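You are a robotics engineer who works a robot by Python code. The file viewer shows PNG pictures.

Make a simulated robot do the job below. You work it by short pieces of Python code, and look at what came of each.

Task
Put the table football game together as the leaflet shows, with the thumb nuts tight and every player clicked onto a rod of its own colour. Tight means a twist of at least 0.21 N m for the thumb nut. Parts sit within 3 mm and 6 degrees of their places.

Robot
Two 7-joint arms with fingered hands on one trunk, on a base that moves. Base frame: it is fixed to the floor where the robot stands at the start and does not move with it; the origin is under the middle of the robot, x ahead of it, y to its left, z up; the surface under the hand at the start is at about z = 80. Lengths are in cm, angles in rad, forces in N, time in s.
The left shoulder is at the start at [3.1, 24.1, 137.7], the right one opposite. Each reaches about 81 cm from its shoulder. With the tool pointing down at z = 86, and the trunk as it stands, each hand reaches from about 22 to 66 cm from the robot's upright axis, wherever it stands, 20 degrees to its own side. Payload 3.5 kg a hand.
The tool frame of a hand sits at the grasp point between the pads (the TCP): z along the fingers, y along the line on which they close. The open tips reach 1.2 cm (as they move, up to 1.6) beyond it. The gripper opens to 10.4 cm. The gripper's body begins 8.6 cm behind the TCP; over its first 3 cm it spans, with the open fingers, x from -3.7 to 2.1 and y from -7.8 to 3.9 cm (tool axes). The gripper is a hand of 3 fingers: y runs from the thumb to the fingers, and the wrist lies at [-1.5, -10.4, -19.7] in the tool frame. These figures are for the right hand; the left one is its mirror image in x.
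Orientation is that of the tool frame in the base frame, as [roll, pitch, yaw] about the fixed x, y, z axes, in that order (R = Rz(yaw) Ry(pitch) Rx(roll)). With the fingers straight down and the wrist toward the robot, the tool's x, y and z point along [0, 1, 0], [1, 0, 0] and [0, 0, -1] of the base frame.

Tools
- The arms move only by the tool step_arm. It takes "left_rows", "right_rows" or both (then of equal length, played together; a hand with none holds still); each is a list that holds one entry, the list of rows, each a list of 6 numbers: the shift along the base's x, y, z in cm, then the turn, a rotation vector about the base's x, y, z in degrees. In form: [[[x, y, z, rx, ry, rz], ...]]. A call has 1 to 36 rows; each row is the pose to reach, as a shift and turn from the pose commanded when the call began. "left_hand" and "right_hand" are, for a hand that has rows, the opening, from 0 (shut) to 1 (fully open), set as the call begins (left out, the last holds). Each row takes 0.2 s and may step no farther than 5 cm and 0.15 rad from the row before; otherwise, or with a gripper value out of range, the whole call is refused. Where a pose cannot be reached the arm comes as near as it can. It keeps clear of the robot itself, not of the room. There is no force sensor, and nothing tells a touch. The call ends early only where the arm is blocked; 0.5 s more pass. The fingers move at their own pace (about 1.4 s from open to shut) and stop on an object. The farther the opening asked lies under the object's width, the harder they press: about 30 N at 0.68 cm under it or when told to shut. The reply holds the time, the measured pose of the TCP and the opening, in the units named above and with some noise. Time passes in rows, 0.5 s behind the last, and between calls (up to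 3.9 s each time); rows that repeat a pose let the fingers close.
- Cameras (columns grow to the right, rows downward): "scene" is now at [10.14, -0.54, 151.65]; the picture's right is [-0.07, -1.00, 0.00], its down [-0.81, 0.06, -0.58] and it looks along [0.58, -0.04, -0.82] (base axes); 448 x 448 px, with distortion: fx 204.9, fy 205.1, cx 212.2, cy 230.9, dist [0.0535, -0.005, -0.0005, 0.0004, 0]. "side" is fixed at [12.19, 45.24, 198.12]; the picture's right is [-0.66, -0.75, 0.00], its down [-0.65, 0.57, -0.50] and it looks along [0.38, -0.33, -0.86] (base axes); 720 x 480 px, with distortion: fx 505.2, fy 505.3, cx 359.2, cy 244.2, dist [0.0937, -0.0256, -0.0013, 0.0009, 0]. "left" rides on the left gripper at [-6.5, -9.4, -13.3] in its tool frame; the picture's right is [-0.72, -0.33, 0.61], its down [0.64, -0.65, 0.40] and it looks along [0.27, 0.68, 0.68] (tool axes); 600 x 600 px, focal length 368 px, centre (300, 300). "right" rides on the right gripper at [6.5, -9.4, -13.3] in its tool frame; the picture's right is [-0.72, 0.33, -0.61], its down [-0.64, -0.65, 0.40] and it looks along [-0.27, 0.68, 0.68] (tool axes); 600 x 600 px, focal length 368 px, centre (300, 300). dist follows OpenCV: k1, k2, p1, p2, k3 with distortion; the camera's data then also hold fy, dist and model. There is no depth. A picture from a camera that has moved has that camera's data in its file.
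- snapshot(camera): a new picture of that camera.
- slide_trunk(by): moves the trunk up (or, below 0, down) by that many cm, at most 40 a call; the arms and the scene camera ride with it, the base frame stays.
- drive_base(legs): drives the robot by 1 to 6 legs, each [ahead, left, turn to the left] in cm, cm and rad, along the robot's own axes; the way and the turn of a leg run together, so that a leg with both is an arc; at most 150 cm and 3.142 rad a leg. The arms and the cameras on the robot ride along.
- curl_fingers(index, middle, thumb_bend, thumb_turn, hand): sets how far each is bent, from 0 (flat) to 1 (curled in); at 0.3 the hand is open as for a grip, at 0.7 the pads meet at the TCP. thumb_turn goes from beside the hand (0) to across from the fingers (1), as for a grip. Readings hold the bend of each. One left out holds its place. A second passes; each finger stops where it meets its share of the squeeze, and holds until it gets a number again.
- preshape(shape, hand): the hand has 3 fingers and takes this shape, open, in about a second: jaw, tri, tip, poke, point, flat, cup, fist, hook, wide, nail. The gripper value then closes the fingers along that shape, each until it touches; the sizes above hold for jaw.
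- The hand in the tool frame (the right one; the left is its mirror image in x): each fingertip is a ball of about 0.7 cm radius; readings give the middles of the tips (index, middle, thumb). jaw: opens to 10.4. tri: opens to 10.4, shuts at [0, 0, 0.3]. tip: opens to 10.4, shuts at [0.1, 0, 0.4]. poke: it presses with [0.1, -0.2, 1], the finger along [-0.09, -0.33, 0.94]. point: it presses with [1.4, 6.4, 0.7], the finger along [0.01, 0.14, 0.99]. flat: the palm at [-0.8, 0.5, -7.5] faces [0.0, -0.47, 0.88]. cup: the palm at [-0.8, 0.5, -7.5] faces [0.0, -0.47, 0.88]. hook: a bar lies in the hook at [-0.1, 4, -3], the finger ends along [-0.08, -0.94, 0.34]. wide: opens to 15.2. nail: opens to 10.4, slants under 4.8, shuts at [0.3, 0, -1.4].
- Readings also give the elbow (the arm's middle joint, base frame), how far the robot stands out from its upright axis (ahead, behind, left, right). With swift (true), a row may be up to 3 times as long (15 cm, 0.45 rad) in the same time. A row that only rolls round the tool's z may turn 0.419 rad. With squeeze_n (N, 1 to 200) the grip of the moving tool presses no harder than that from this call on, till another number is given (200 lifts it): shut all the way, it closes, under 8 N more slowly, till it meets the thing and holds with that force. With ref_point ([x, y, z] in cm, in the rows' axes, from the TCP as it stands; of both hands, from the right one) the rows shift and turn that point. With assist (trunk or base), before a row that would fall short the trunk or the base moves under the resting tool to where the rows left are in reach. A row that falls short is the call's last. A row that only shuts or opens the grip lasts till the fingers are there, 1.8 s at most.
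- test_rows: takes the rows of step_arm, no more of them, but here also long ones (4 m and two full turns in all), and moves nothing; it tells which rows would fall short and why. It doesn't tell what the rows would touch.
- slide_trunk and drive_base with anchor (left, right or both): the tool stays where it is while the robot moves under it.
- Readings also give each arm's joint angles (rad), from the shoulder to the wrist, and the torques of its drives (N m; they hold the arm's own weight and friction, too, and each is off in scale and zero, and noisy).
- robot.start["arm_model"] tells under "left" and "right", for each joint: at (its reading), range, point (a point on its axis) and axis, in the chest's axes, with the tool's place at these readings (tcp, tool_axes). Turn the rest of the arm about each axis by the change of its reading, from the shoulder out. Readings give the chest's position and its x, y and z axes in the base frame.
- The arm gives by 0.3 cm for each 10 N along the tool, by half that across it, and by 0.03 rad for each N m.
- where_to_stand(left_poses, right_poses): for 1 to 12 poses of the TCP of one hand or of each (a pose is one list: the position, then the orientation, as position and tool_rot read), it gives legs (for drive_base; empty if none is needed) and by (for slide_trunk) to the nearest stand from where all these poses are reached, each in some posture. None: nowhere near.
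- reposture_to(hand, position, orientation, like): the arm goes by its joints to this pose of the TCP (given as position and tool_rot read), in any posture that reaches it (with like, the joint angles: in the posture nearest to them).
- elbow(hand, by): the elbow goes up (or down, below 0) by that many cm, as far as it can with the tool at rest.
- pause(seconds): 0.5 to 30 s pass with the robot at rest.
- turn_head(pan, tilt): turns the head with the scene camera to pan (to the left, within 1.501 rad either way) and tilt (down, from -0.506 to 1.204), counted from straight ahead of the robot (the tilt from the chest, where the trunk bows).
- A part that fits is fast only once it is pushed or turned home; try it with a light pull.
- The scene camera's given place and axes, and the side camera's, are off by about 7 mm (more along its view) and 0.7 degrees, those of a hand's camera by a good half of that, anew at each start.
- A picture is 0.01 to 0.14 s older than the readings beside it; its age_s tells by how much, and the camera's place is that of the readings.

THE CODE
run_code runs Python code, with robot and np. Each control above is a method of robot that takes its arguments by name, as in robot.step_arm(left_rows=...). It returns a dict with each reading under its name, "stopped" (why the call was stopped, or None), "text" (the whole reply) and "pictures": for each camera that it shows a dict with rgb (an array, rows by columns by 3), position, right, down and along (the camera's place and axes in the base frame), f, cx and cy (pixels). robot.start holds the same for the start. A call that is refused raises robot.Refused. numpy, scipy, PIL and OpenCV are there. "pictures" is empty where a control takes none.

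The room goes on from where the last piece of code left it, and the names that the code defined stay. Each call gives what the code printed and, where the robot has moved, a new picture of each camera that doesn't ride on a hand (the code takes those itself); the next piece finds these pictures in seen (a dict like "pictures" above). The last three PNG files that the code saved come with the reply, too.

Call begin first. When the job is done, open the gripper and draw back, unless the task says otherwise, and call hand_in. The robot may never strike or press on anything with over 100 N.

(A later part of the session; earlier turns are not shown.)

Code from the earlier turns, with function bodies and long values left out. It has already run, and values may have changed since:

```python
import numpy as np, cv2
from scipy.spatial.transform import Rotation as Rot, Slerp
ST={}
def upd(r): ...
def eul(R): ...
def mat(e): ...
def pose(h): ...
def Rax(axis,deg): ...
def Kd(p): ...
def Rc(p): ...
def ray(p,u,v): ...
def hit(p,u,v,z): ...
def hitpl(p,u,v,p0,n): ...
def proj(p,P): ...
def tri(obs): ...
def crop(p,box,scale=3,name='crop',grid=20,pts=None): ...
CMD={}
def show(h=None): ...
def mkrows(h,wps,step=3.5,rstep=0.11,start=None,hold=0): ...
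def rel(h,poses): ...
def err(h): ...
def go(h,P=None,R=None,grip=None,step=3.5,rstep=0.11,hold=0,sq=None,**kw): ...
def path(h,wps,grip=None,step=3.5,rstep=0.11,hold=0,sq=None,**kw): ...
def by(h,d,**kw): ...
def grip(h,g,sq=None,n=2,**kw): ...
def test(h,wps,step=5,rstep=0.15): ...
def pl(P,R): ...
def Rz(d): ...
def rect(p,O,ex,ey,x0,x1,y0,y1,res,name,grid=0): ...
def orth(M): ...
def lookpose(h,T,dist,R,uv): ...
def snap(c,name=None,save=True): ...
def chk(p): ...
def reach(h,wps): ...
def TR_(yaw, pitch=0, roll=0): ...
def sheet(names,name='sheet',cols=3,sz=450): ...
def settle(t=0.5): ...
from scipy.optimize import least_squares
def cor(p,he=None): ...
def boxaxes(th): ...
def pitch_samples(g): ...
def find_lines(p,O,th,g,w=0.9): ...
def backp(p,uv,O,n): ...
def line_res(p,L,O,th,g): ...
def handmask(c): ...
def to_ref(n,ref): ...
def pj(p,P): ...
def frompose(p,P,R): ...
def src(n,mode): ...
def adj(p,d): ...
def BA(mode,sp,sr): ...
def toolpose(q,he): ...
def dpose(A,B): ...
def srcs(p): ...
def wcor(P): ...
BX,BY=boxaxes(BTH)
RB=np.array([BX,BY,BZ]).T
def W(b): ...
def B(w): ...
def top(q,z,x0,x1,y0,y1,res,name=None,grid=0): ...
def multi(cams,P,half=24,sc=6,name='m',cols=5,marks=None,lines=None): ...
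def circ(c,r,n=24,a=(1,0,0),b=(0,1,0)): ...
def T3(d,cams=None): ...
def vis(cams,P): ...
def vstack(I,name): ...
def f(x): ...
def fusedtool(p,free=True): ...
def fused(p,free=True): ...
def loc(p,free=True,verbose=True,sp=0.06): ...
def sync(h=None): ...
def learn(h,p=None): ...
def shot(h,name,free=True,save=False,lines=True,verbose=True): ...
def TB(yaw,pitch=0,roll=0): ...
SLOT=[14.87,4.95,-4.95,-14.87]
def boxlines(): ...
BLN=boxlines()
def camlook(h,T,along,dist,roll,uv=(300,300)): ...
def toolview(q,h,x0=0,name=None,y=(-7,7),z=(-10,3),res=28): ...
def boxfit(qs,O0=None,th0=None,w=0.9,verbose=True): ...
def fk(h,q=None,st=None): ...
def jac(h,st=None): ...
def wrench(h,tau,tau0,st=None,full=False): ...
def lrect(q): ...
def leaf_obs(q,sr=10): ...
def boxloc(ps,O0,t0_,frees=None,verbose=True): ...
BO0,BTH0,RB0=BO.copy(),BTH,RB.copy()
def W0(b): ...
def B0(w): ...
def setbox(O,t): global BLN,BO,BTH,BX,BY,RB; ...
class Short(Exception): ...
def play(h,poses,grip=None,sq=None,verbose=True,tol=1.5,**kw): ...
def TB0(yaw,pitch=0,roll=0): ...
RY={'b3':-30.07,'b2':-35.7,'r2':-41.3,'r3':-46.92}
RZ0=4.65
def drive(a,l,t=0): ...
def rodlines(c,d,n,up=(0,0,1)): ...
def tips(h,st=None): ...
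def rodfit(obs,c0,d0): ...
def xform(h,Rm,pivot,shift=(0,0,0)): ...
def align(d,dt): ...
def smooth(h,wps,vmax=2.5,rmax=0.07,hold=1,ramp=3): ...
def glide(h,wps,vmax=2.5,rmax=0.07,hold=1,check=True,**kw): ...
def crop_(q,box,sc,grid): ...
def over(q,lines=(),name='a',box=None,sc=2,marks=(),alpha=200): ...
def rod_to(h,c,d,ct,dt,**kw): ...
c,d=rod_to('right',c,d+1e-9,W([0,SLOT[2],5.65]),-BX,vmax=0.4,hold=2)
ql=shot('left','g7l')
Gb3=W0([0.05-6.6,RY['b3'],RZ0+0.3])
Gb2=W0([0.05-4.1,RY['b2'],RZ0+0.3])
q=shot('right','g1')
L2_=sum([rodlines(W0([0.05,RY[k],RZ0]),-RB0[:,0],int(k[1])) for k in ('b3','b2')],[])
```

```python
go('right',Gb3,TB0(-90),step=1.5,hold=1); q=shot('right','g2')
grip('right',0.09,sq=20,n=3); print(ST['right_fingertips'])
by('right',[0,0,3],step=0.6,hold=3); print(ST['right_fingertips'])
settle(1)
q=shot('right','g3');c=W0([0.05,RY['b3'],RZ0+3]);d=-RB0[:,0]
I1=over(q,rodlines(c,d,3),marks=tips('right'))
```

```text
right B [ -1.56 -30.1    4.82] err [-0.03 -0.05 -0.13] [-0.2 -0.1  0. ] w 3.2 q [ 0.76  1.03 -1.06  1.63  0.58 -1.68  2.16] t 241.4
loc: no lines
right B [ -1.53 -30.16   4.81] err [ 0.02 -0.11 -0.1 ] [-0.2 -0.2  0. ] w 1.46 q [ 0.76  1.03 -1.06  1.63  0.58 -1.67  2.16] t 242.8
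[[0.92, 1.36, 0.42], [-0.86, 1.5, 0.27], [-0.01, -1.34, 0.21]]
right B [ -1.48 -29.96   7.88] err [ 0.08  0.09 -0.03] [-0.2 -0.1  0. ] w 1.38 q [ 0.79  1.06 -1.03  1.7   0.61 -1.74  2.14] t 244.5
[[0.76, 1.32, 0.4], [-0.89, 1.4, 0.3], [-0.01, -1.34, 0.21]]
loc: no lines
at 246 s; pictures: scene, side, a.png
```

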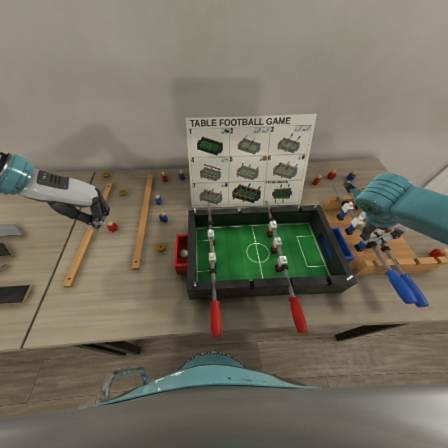

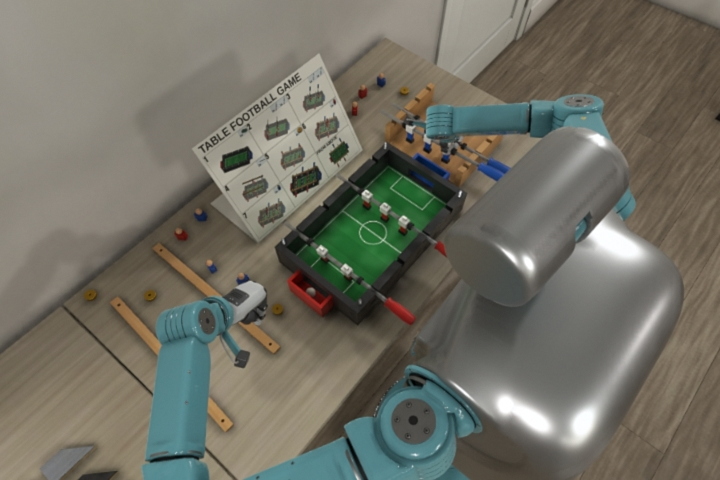

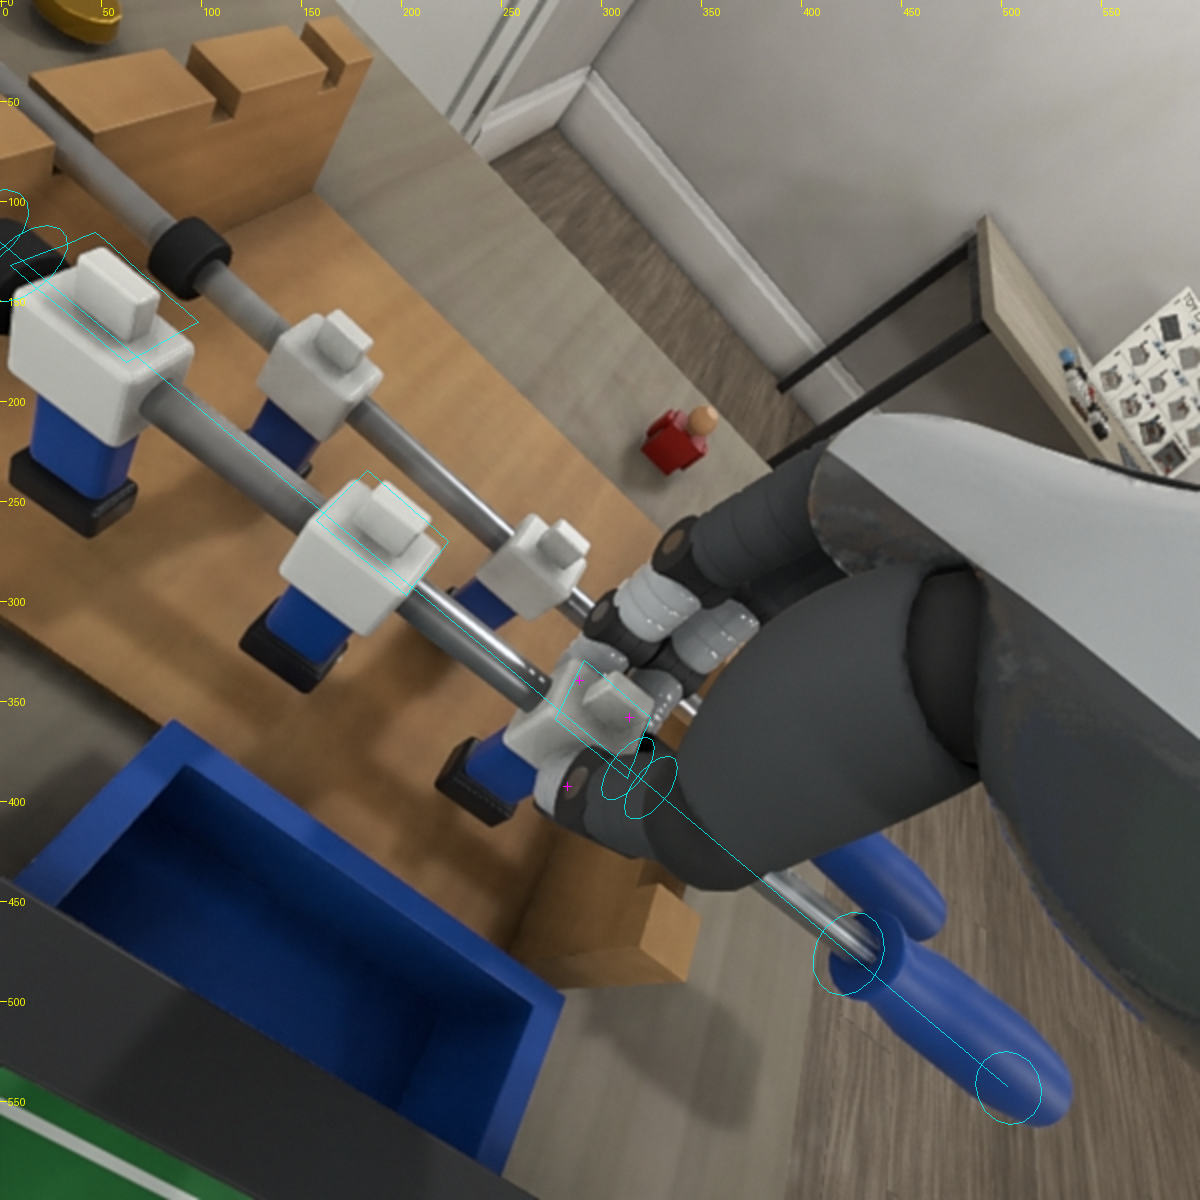

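```python
wps=[(Gb3+[0,0,12.5],TB0(-90)),(W([3,-22,17.5]),TB(0)),(W([5,-5,17.5]),TB(90)),(W([6.1,SLOT[1],17.5]),TB(90)),(W([6.1,SLOT[1],12]),TB(90))]
glide('right',wps,vmax=2.2,rmax=0.06,hold=3)
go('left',W([2,27,20]),TB(-80),hold=1)
c=W([-0.5,SLOT[1],11.7]);d=BX
q=shot('right','g7');over(q,rodlines(c,d,3)+BLN);print(ST['right_fingertips'])
ql=shot('left','g7l');over(ql,rodlines(c,d,3)+BLN,name='b',box=(100,0,600,330),sc=2.6);
```

```text
right B [ 5.98  4.95 12.07] err [-0.12  0.    0.07] [ 0.1  0.1 -0.3] w 1.34 q [ 1.11  0.56 -1.14  1.31  1.65 -1.19 -1.01] t 263.1
left B [ 1.87 27.17 20.08] err [-0.13  0.17  0.08] [ 0.3 -0.1  0.1] w 0.02 q [ 1.43  0.71 -1.48  1.7   1.7  -0.97 -0.52] t 264.7
loc: n 58 med 0.18 shift [-0.05  0.05  0.09] [ 0.1  0.3 -2.6]
[[0.83, 1.19, 0.45], [-0.81, 1.35, 0.34], [-0.09, -1.57, 0.22]]
loc: n 101 med 0.09 shift [-0.04  0.   -0.06] [-0.6  0.9 -1.1]
at 265 s; pictures: scene, side, a.png, b.png
```

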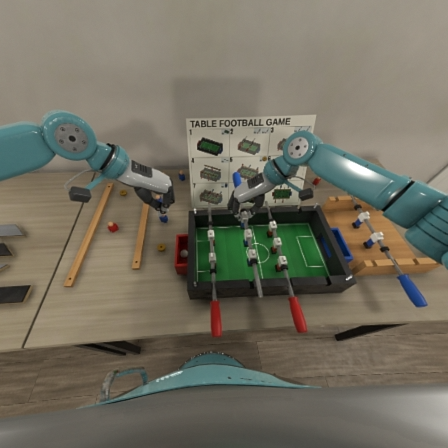

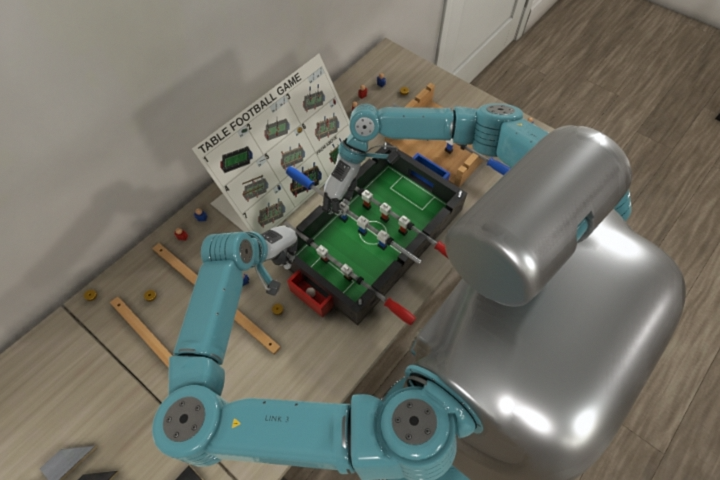

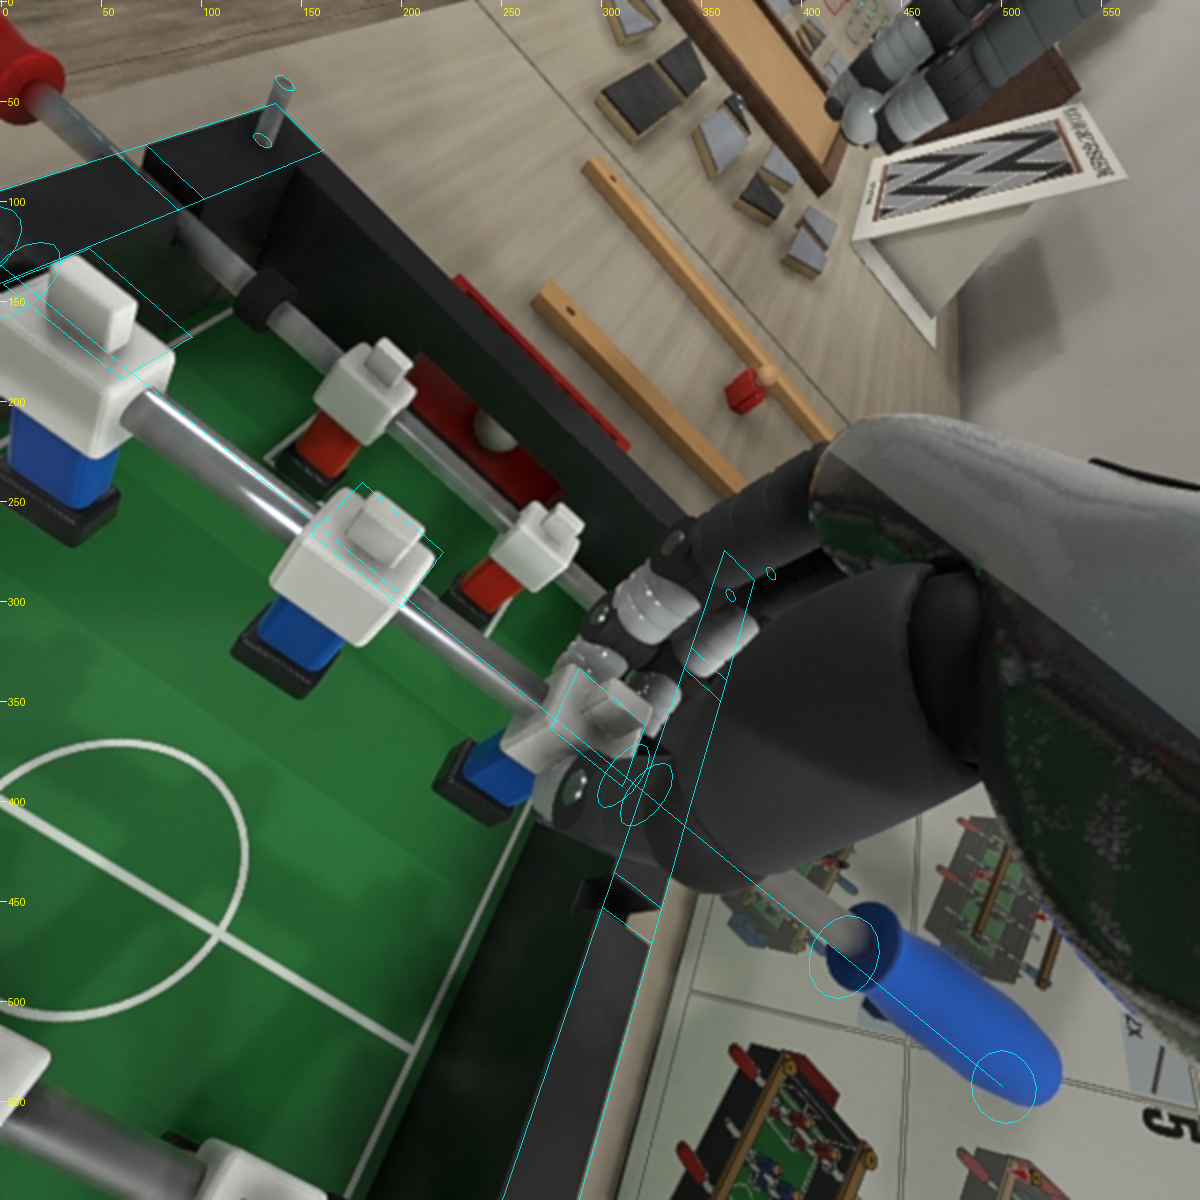

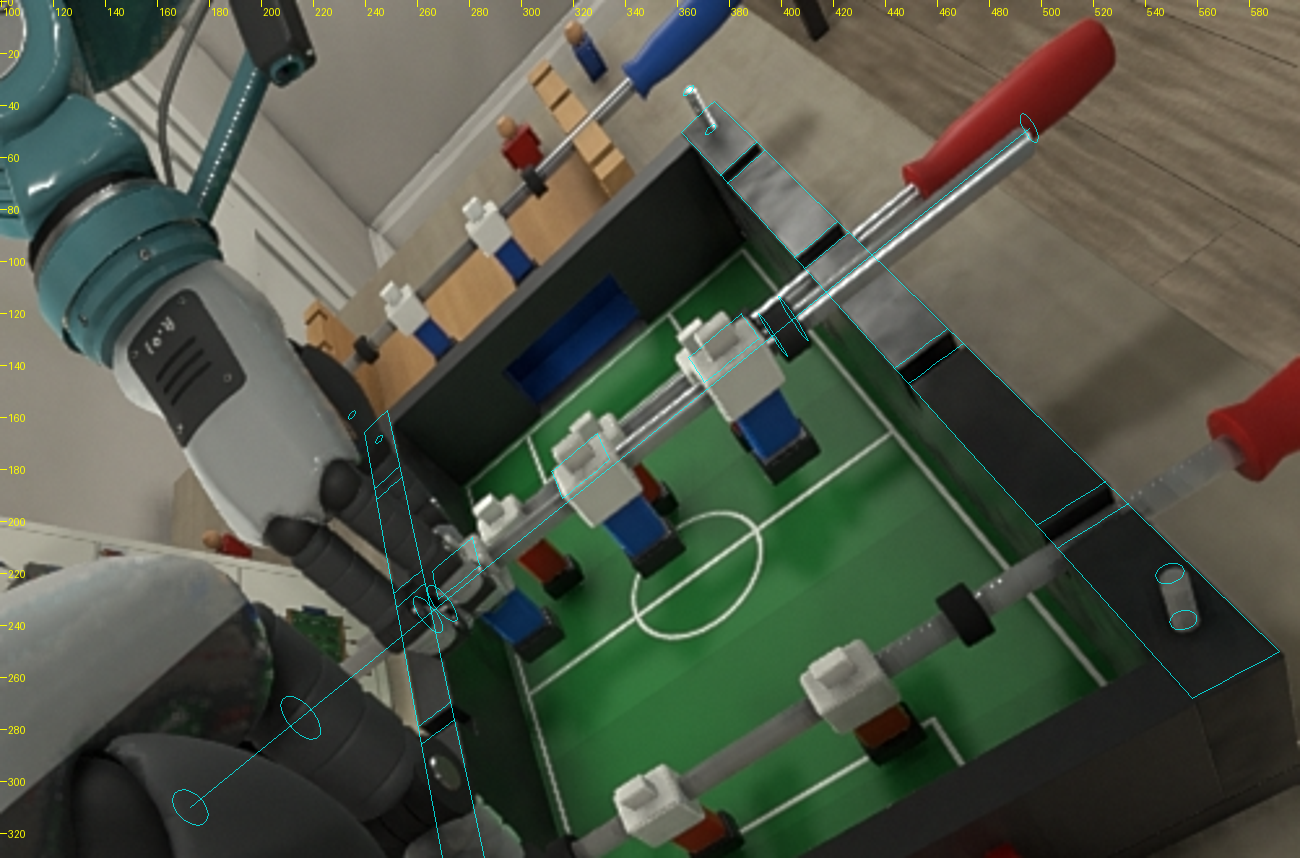

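```python
def rodfit(obs,c0,d0):
    d0=np.array(d0)*[1,1,0];d0=d0/np.linalg.norm(d0)
    def mk(x): 
        d=Rot.from_rotvec([0,0,x[3]]).apply(d0)*np.cos(x[4])+np.array([0,0,np.sin(x[4])]); return x[:3],d/np.linalg.norm(d)
    def f(x):
        c,d=mk(x);out=[]
        for q,t,u,v in obs:
            if t is None:
                a,b=proj(q,[c-3*d,c+3*d]);n=np.array([a[1]-b[1],b[0]-a[0]]);out.append([n@([u,v]-a)/np.linalg.norm(n)])
            else: out.append(proj(q,c+d*t)[0]-[u,v])
        return np.concatenate(out)
    s=least_squares(f,np.r_[c0,0,0]);c,d=mk(s.x)
    db=d@RB; print('centre B',B(c).round(2),'yaw',np.degrees(np.arctan(db[1]/db[0])).round(1),'handle up',np.degrees(np.arcsin(d[2])).round(1),'res',s.fun.round(1))
    return c,d
c,d=rodfit([(q,16.5,431.5,472.5),(q,24.3,513,533),(q,None,70,206),(q,None,148,266),(q,None,206,308),(q,None,268,352),(ql,-17,495.5,54),(ql,-8.25,401,125.5)],c,d)
c,d=rod_to('right',c,d,W([-0.1,SLOT[1],7.8]),BX,vmax=1.0,rmax=0.02,hold=3)
q=shot('right','g7');over(q,rodlines(c,d,3)+BLN);print(ST['right_fingertips'])
ql=shot('left','g7l');over(ql,rodlines(c,d,3)+BLN,name='b',box=(200,0,600,330),sc=3);
```

```text
centre B [-0.59  4.69 11.58] yaw 1.7 handle up 2.4 res [-1.9 -0.9  1.2  0.8 -0.9  1.2  0.7 -0.6 -1.6 -0.2  0.7  0.4]
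right B [6.7  4.94 8.03] err [ 0.11 -0.06  0.07] [-0.   0.3  0. ] w 1.38 q [ 1.07  0.48 -1.14  1.14  1.65 -1.17 -1.1 ] t 266.9
loc: n 75 med 0.14 shift [-0.13  0.04  0.07] [-1.4 -0.4 -2.7]
[[0.83, 1.19, 0.45], [-0.81, 1.35, 0.34], [-0.09, -1.57, 0.22]]
loc: n 83 med 0.05 shift [-0.03 -0.01 -0.04] [ 0.3  0.5 -0.7]
at 267 s; pictures: scene, side, a.png, b.png
```

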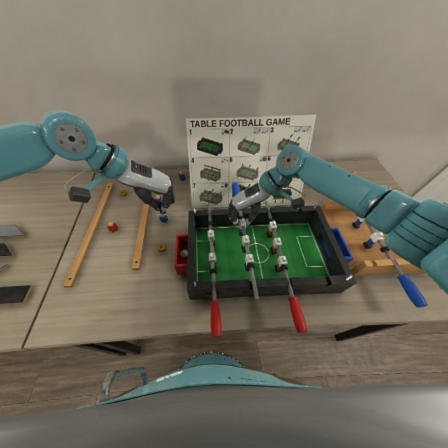

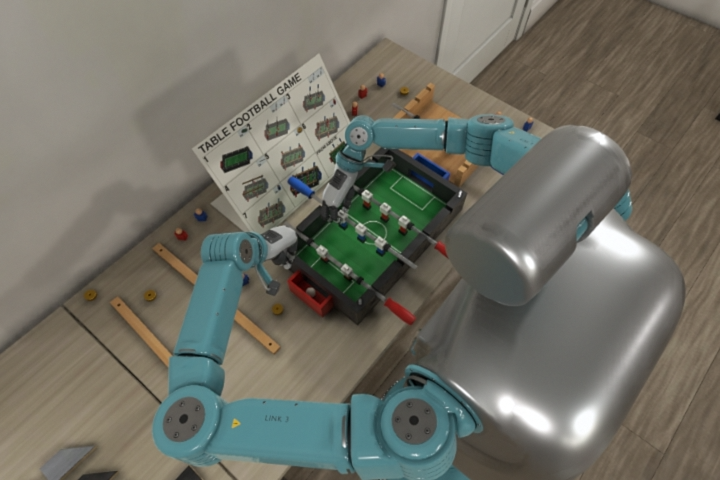

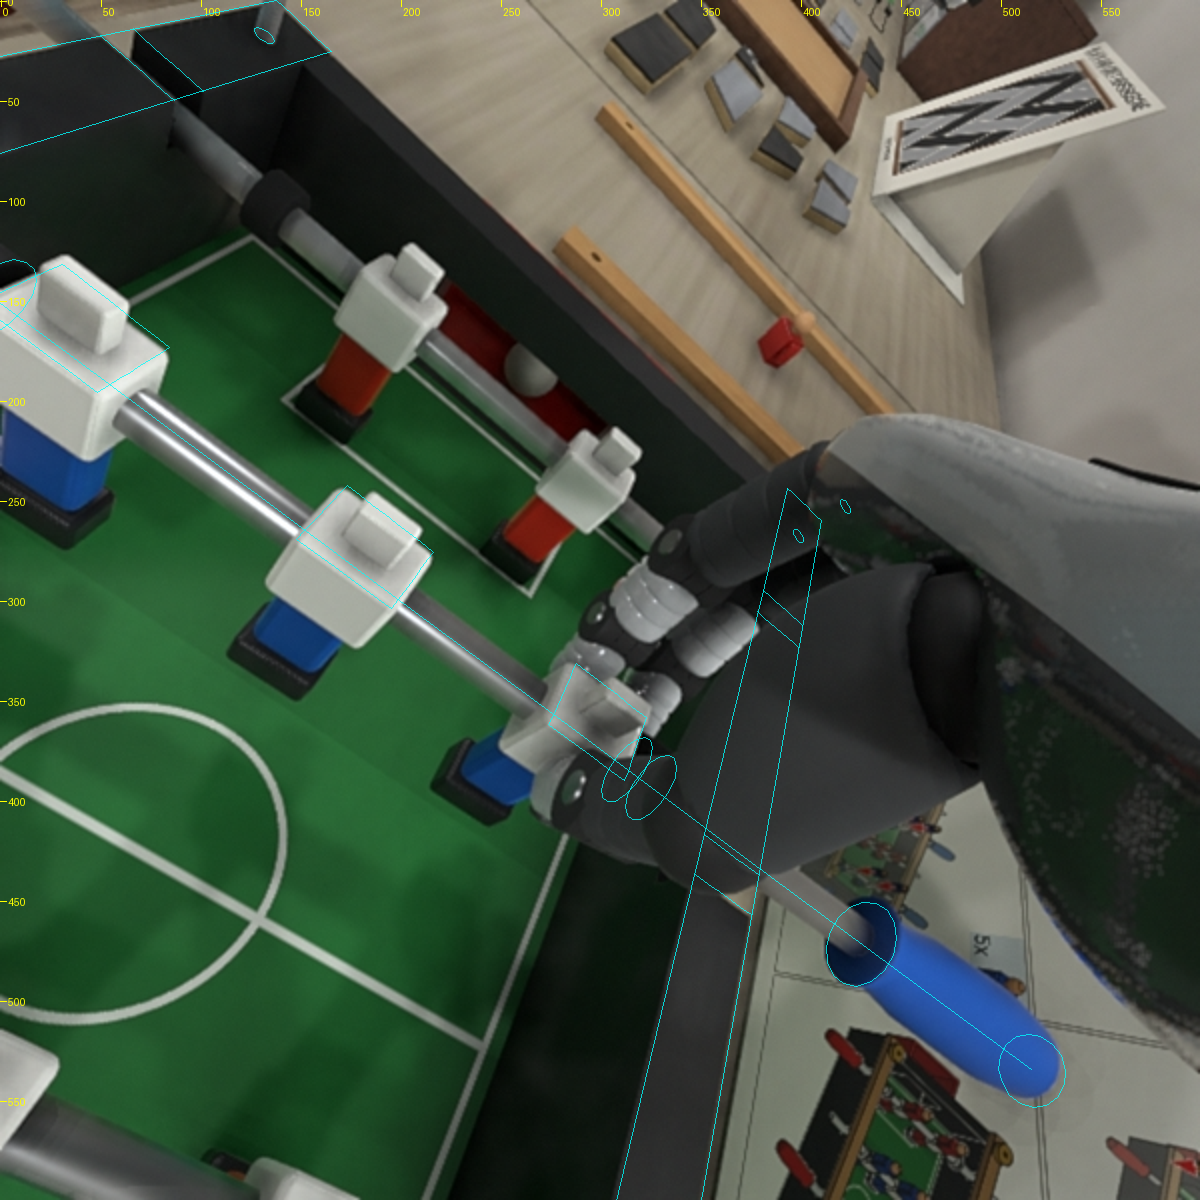

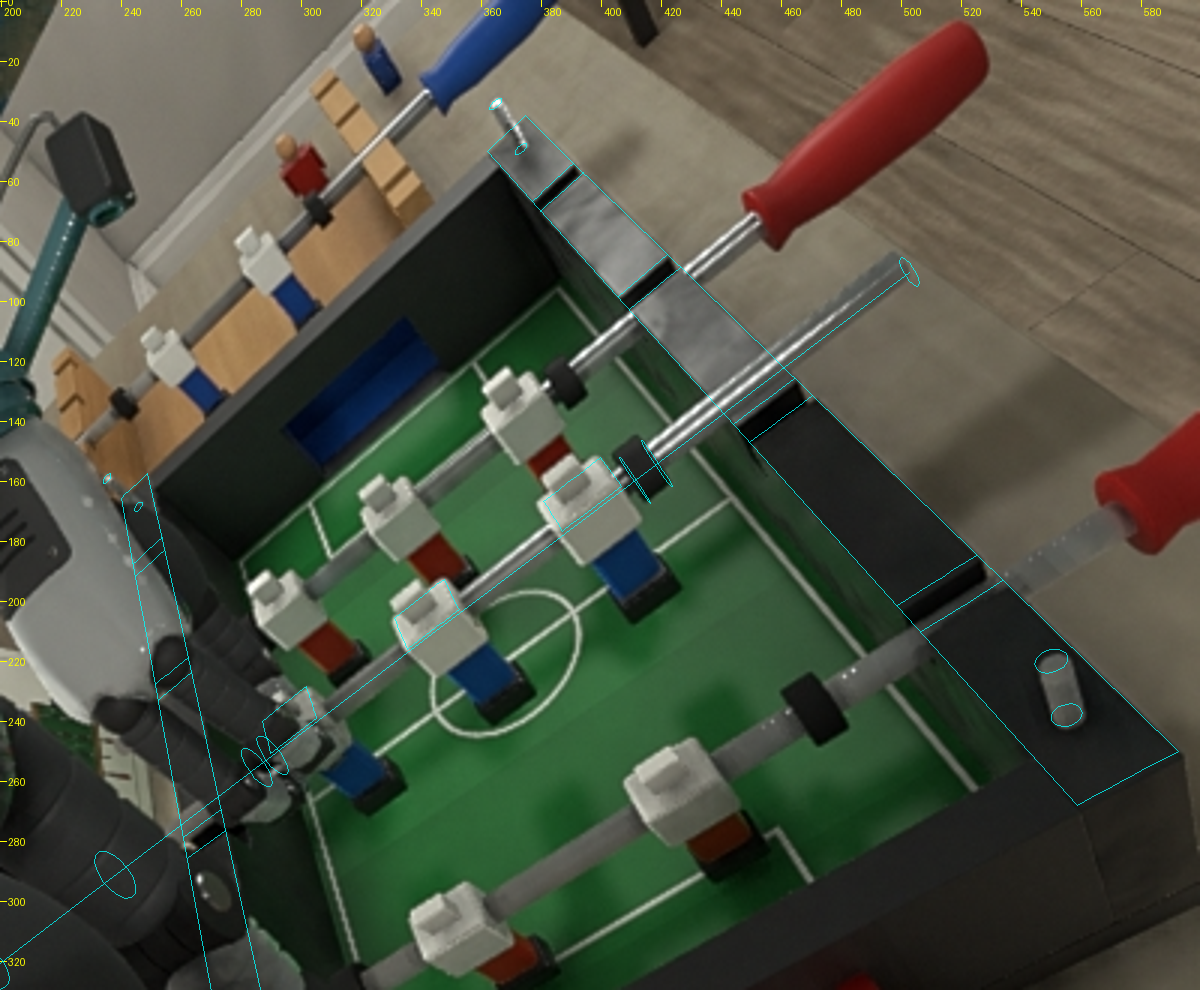

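```python
c,d=rodfit([(q,16.5,430,471.5),(q,24.3,511,531),(q,None,66,208),(q,None,146,266),(q,None,204,308),(q,None,267,353),(ql,-17,500.5,87.5),(ql,-8.25,413.5,155)],c,d)
c,d=rod_to('right',c,d,W([-0.05,SLOT[1],7.5]),BX,vmax=0.5,rmax=0.01,hold=2)
c,d=rod_to('right',c,d+1e-9,W([-0.05,SLOT[1],5.65]),BX,vmax=0.4,hold=2)
q=shot('right','g7',free=False);over(q,rodlines(c,d,3)+BLN,sc=1.6);print(ST['right_fingertips'])
ql=shot('left','g7l');over(ql,rodlines(c,d,3)+BLN,name='b',box=(200,0,600,330),sc=2.6);
```

```text
centre B [-0.09  4.75  7.78] yaw 0.8 handle up -0.3 res [-1.6 -0.8  1.1  0.4  0.2  0.2  0.1 -0.5 -0.9  0.  -0.1  0.1]
right B [6.72 5.06 7.6 ] err [ 0.06 -0.03 -0.13] [-0.1 -0.2 -0.1] w 1.38 q [ 1.06  0.49 -1.14  1.16  1.63 -1.15 -1.08] t 268.2
right B [6.69 5.05 5.9 ] err [ 0.03 -0.04  0.02] [-0.1  0.  -0.1] w 1.39 q [ 1.04  0.47 -1.14  1.11  1.63 -1.13 -1.12] t 270.1
loc: n 76 med 0.15 shift [-0.13  0.05  0.12] [-2.5 -1.9 -3.8]
[[0.83, 1.19, 0.45], [-0.81, 1.35, 0.34], [-0.11, -1.4, 0.17]]
loc: n 72 med 0.03 shift [-0.04 -0.01 -0.02] [ 0.6  1.  -0.8]
at 270 s; pictures: scene, side, a.png, b.png
```

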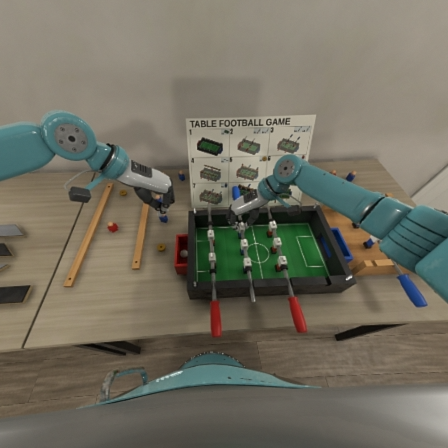

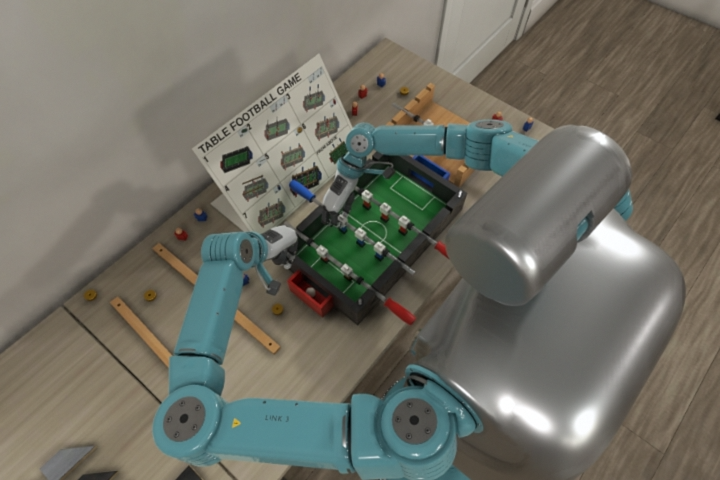

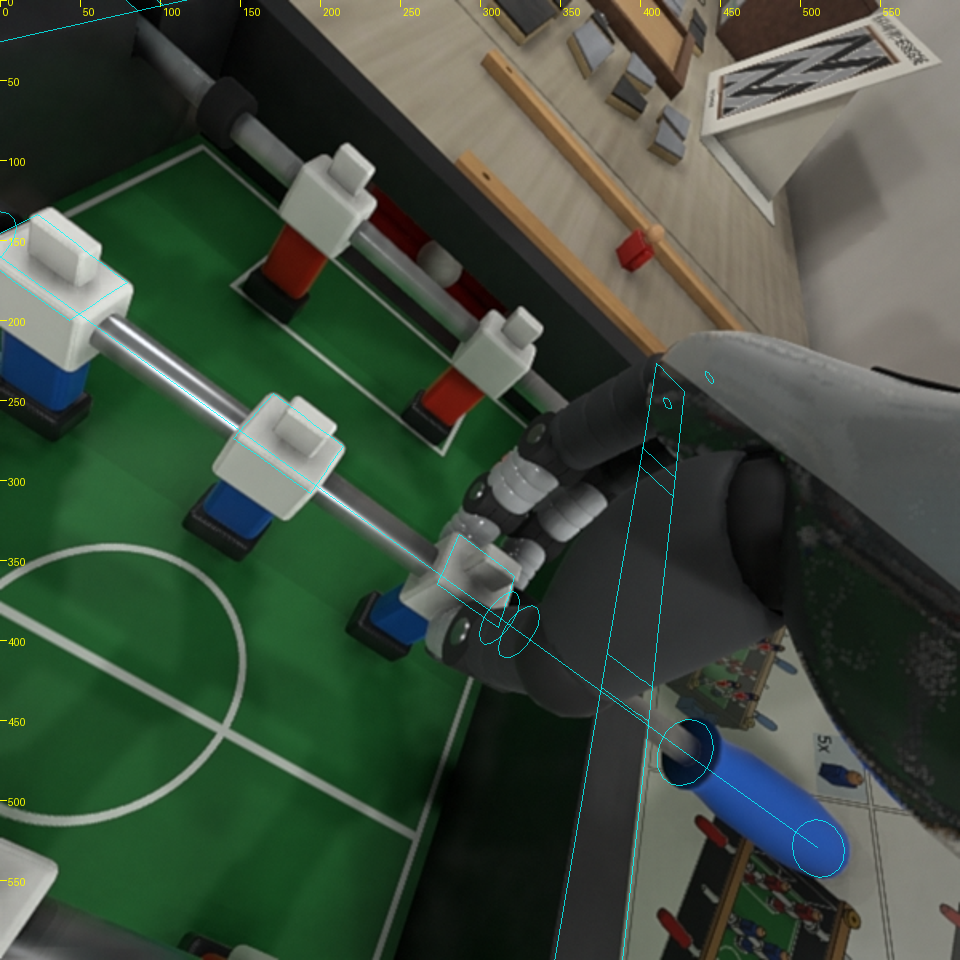

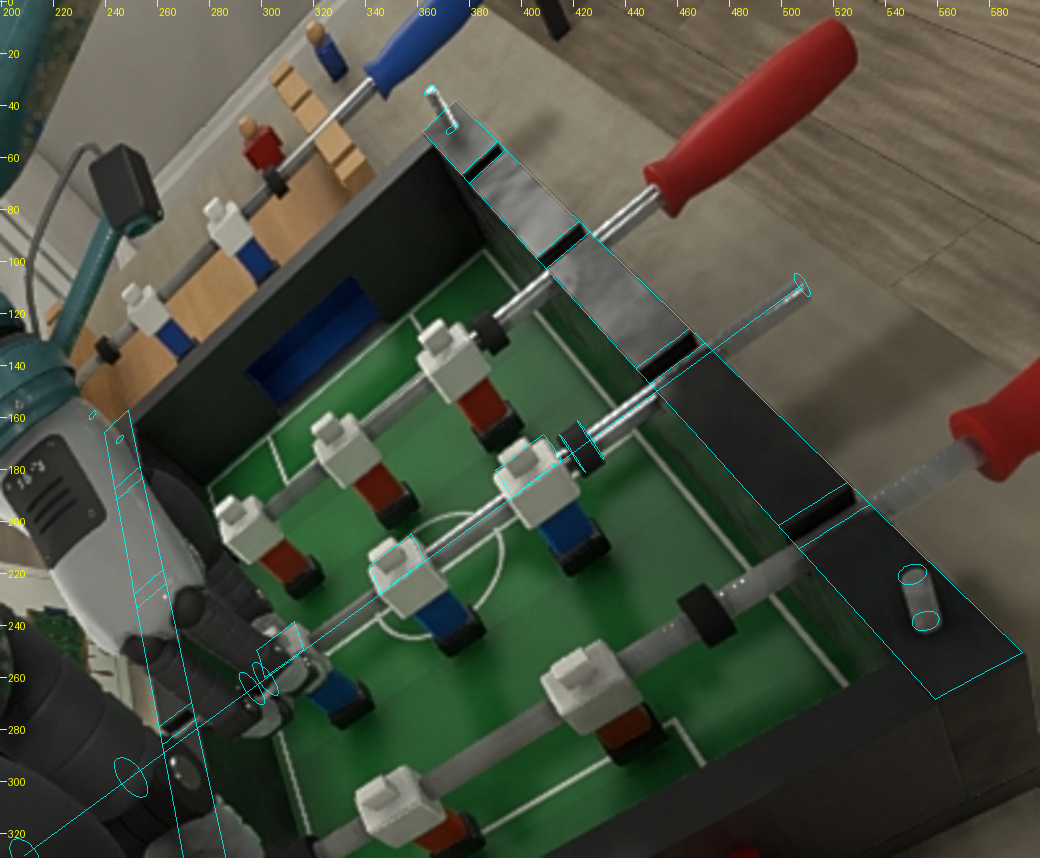

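```python
by('right',[0,0,-0.1]); grip('right',0.32,n=3)
by('right',[0,0,11],step=2)
Gb2=W0([0.05-4.1+0.25,RY['b2'],RZ0+0.3])
glide('right',[(W([3,-22,17.5]),TB(0))],vmax=4,rmax=0.12)
upd(robot.preshape(shape='jaw',hand='right'))
glide('right',[(Gb2+[0,0,12],TB0(-90)),(Gb2+[0,0,3.5],TB0(-90))],vmax=4,rmax=0.12,grip=0.3)
q=shot('right','g1')
go('right',Gb2,TB0(-90),step=1.5,hold=1); q=shot('right','g2');print(ST['right_fingertips'])
over(q,rodlines(W0([0.05,RY['b2'],RZ0]),-RB0[:,0],2),marks=tips('right'),box=(120,200,480,520),sc=3.3);
print(B0(tips('right')))
```

```text
right B [6.7  5.1  5.73] err [ 0.05  0.01 -0.05] [-0.  -0.  -0.2] w 1.39 q [ 1.04  0.46 -1.14  1.1   1.63 -1.13 -1.12] t 270.8
right B [6.52 5.11 5.71] err [-0.14  0.02 -0.07] [-0.1  0.  -0.1] w 3.24 q [ 1.03  0.46 -1.14  1.09  1.63 -1.13 -1.13] t 272.5
right B [ 6.46  5.01 16.75] err [-0.2  -0.08 -0.03] [-0.2 -0.2 -0.1] w 3.22 q [ 1.19  0.57 -1.12  1.35  1.67 -1.26 -0.89] t 274.1
right B [  3.18 -22.13  17.36] err [ 0.18 -0.13 -0.14] [-0.2 -0.  -0.1] w 3.22 q [ 0.9   1.36 -1.01  1.94  0.96 -0.93  0.72] t 277.5
right B [  1.13 -35.7    8.44] err [-0.16 -0.04 -0.01] [ 0.1  0.  -0.1] w 2.99 q [ 0.86  1.06 -1.03  1.47  0.63 -1.61  1.97] t 283.4
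loc: no lines
right B [  1.29 -35.74   4.86] err [ 0.01 -0.08 -0.09] [ 0.   0.1 -0.1] w 2.99 q [ 0.82  1.01 -1.04  1.38  0.59 -1.53  1.98] t 284.4
loc: no lines
[[0.67, 2.28, 0.35], [-1.11, 2.37, 0.38], [0.03, -2.33, 0.31]]
[[ -3.129 -38.065   4.512]
 [ -4.909 -38.152   4.484]
 [ -3.762 -33.454   4.556]]
at 284 s; pictures: scene, side, a.png
```

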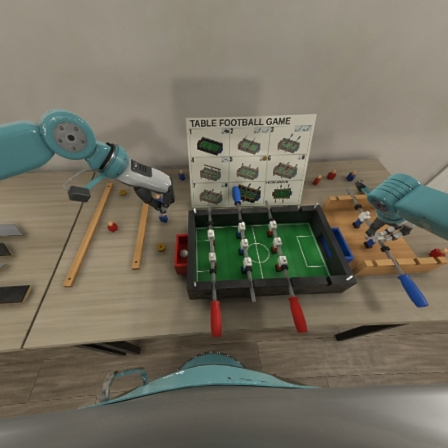

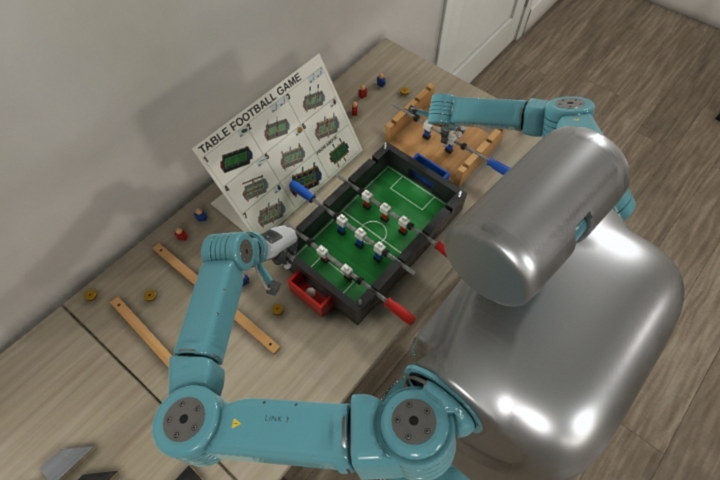

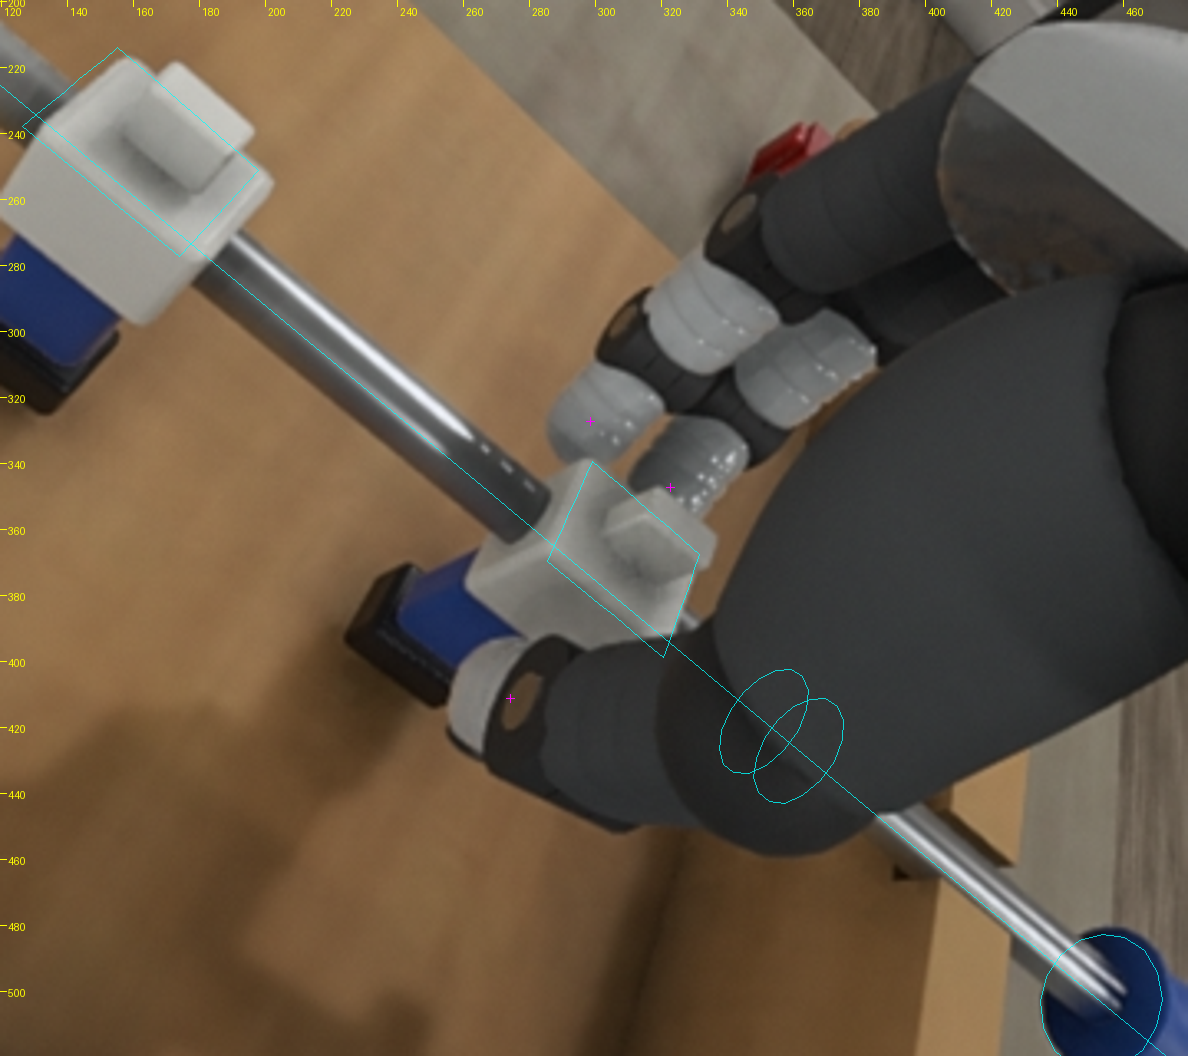

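```python
grip('right',0.105,sq=16,n=3); print(ST['right_fingertips'])
by('right',[0,0,3],step=0.6,hold=3); print(ST['right_fingertips'])
q=shot('right','g3');c=W0([0.05,RY['b2'],RZ0+3]);d=-RB0[:,0]
over(q,rodlines(c,d,2),marks=tips('right'),sc=1.6)
settle(2);q=shot('right','g4');over(q,rodlines(c,d,2),name='b',sc=1.6);print(ST['right_fingertips'])
```

```text
right B [  1.29 -35.76   4.84] err [ 0.   -0.09 -0.1 ] [ 0.1 -0.1 -0.1] w 1.54 q [ 0.82  1.01 -1.04  1.38  0.59 -1.53  1.98] t 286.0
[[0.52, 1.26, 0.39], [-1.14, 1.44, 0.42], [0.01, -1.48, 0.22]]
right B [  1.23 -35.66   7.97] err [-0.06  0.    0.03] [ 0.1 -0.2 -0.1] w 1.5 q [ 0.87  1.06 -1.05  1.46  0.63 -1.59  1.98] t 287.7
[[0.44, 1.33, 0.24], [-1.21, 1.29, 0.36], [0.01, -1.47, 0.26]]
loc: no lines
loc: no lines
[[0.44, 1.33, 0.24], [-1.21, 1.29, 0.36], [0.01, -1.47, 0.26]]
at 290 s; pictures: scene, side, a.png, b.png
```

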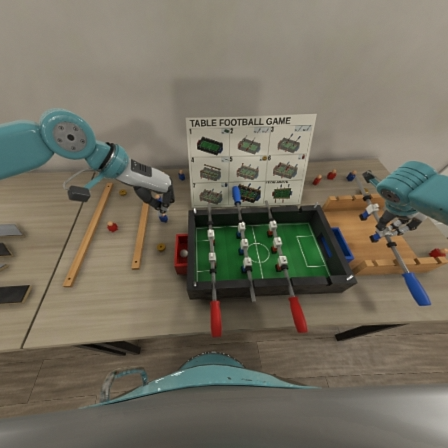

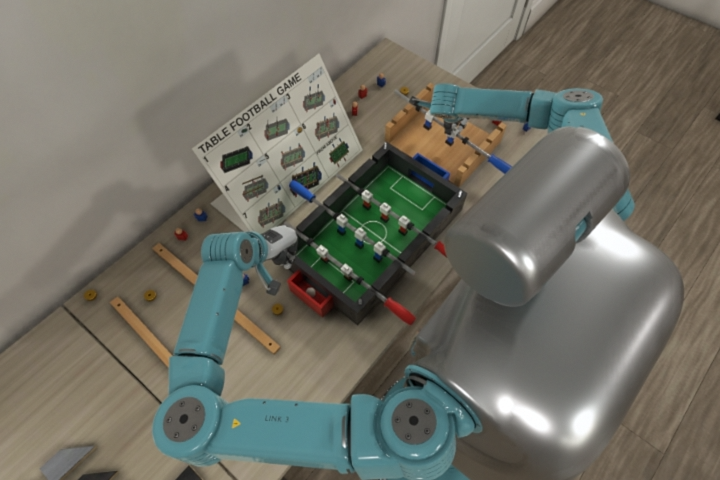

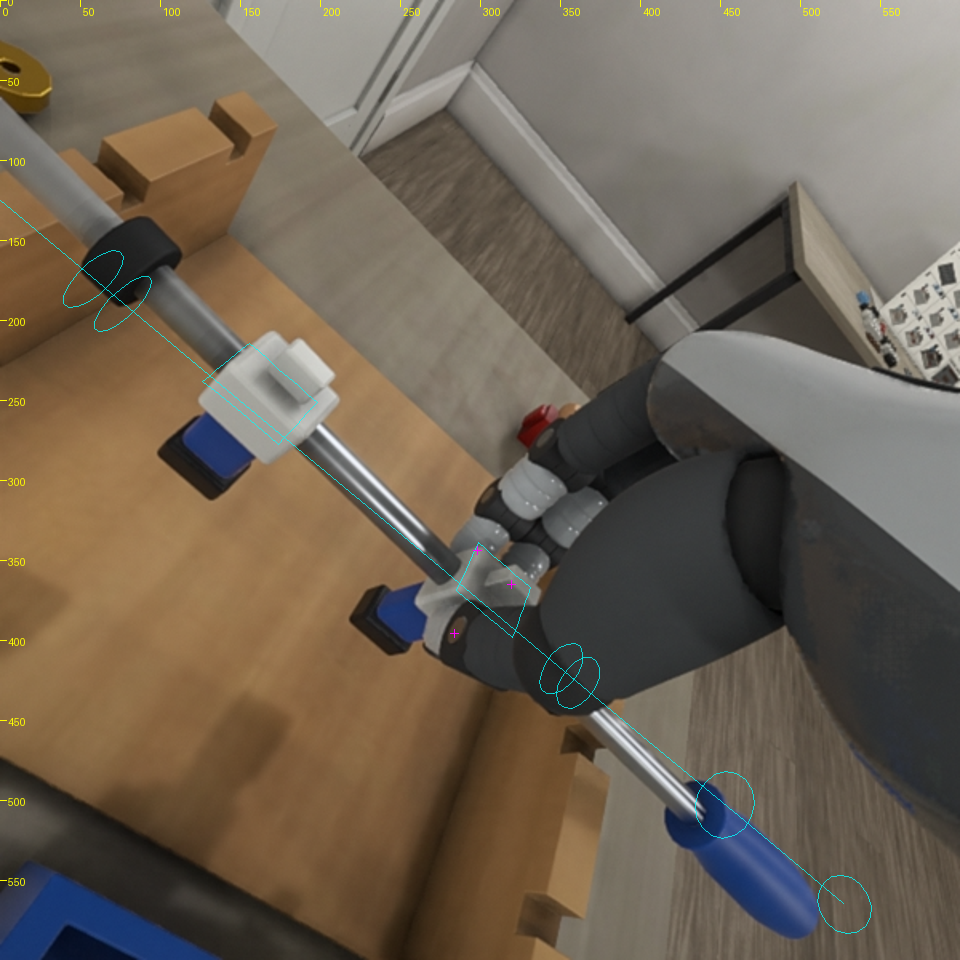

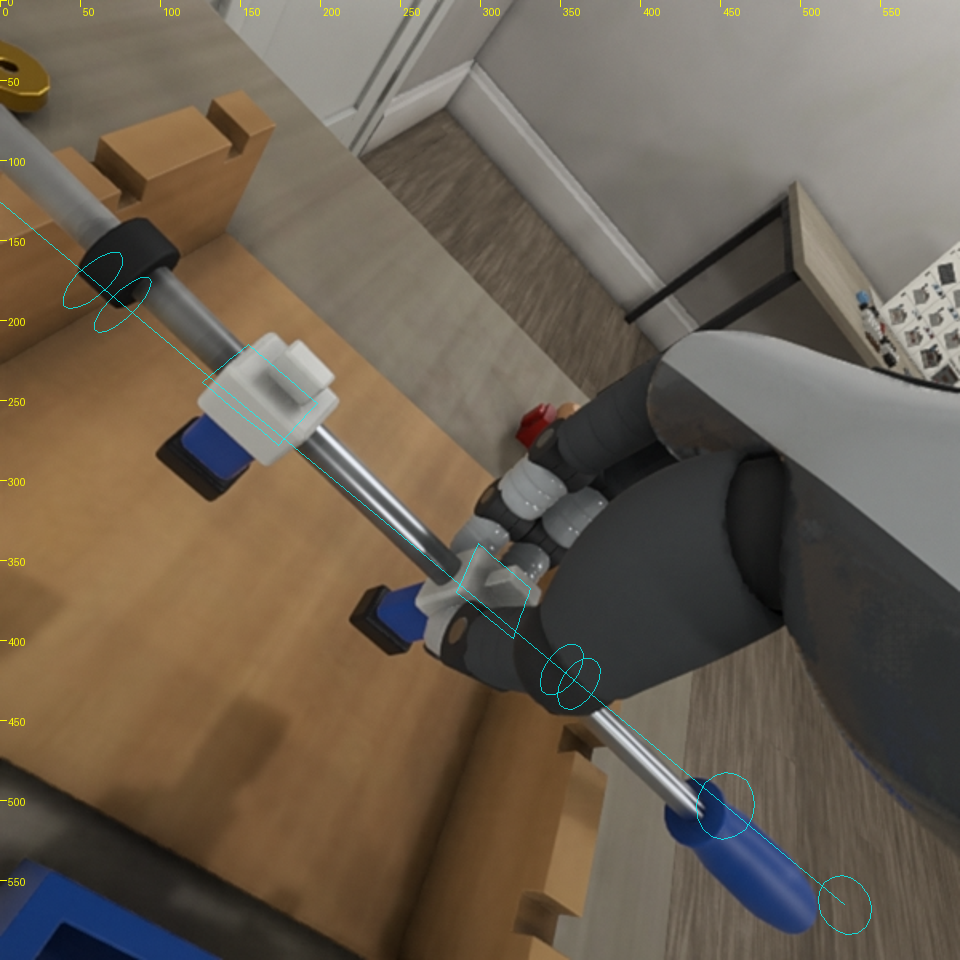

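```python
c,d=rodfit([(q,16.5,434,507.5),(q,24.3,494,566),(q,-8.25,81,163.5),(q,None,15,90),(q,None,197,273),(q,None,278,357)],c,d)
P0,R0=CMD['right']; cl=R0.T@(c-P0); dl=R0.T@d
wps=[(Gb2+[0,0,13.5],TB0(-90)),(W([3,-24,18.5]),TB(0)),(W([3,-15,18.5]),TB(90))]
glide('right',wps,vmax=2.0,rmax=0.05,hold=1)
P0,R0=CMD['right']; c=P0+R0@cl; d=R0@dl
c,d=rod_to('right',c,d,W([-0.5,SLOT[3],12]),BX,vmax=1.5,rmax=0.03,hold=1)
glide('left',[(W([2,10,20]),TB(-80))],vmax=4)
q=shot('right','g7');over(q,rodlines(c,d,2)+BLN);print(ST['right_fingertips'])
ql=shot('left','g7l');over(ql,rodlines(c,d,2)+BLN,name='b',box=(100,0,600,330),sc=2.6);
```

```text
centre B [  4.92 -35.56   8.25] yaw 0.1 handle up -6.6 res [-0.3  0.3 -0.7  0.7  2.1 -2.1 -3.  -0.7  2.1]
right B [  2.88 -14.99  18.43] err [-0.12  0.01 -0.07] [ 0.  -0.  -0.3] w 1.49 q [ 1.11  1.   -1.    1.37  1.89 -1.44 -1.3 ] t 306.4
right B [  3.04 -14.86  12.1 ] err [-0.1  -0.09 -0.03] [-0.1  0.1  0.2] w 1.49 q [ 0.95  1.   -0.99  1.39  1.85 -1.23 -1.45] t 308.2
left B [ 2.15  9.88 19.76] err [ 0.15 -0.12 -0.24] [ 0.3 -0.1  0.1] w 0.02 q [ 1.48  0.23 -1.53  1.44  1.54 -0.92 -0.24] t 310.1
loc: n 64 med 0.02 shift [-0.    0.13  0.03] [-0.9 -0.7 -0.7]
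[[0.62, 1.34, 0.39], [-1.28, 1.24, 0.49], [0.11, -1.53, 0.19]]
loc: n 125 med 0.09 shift [ 0.   -0.07 -0.  ] [1.5 0.6 0. ]
at 310 s; pictures: scene, side, a.png, b.png
```

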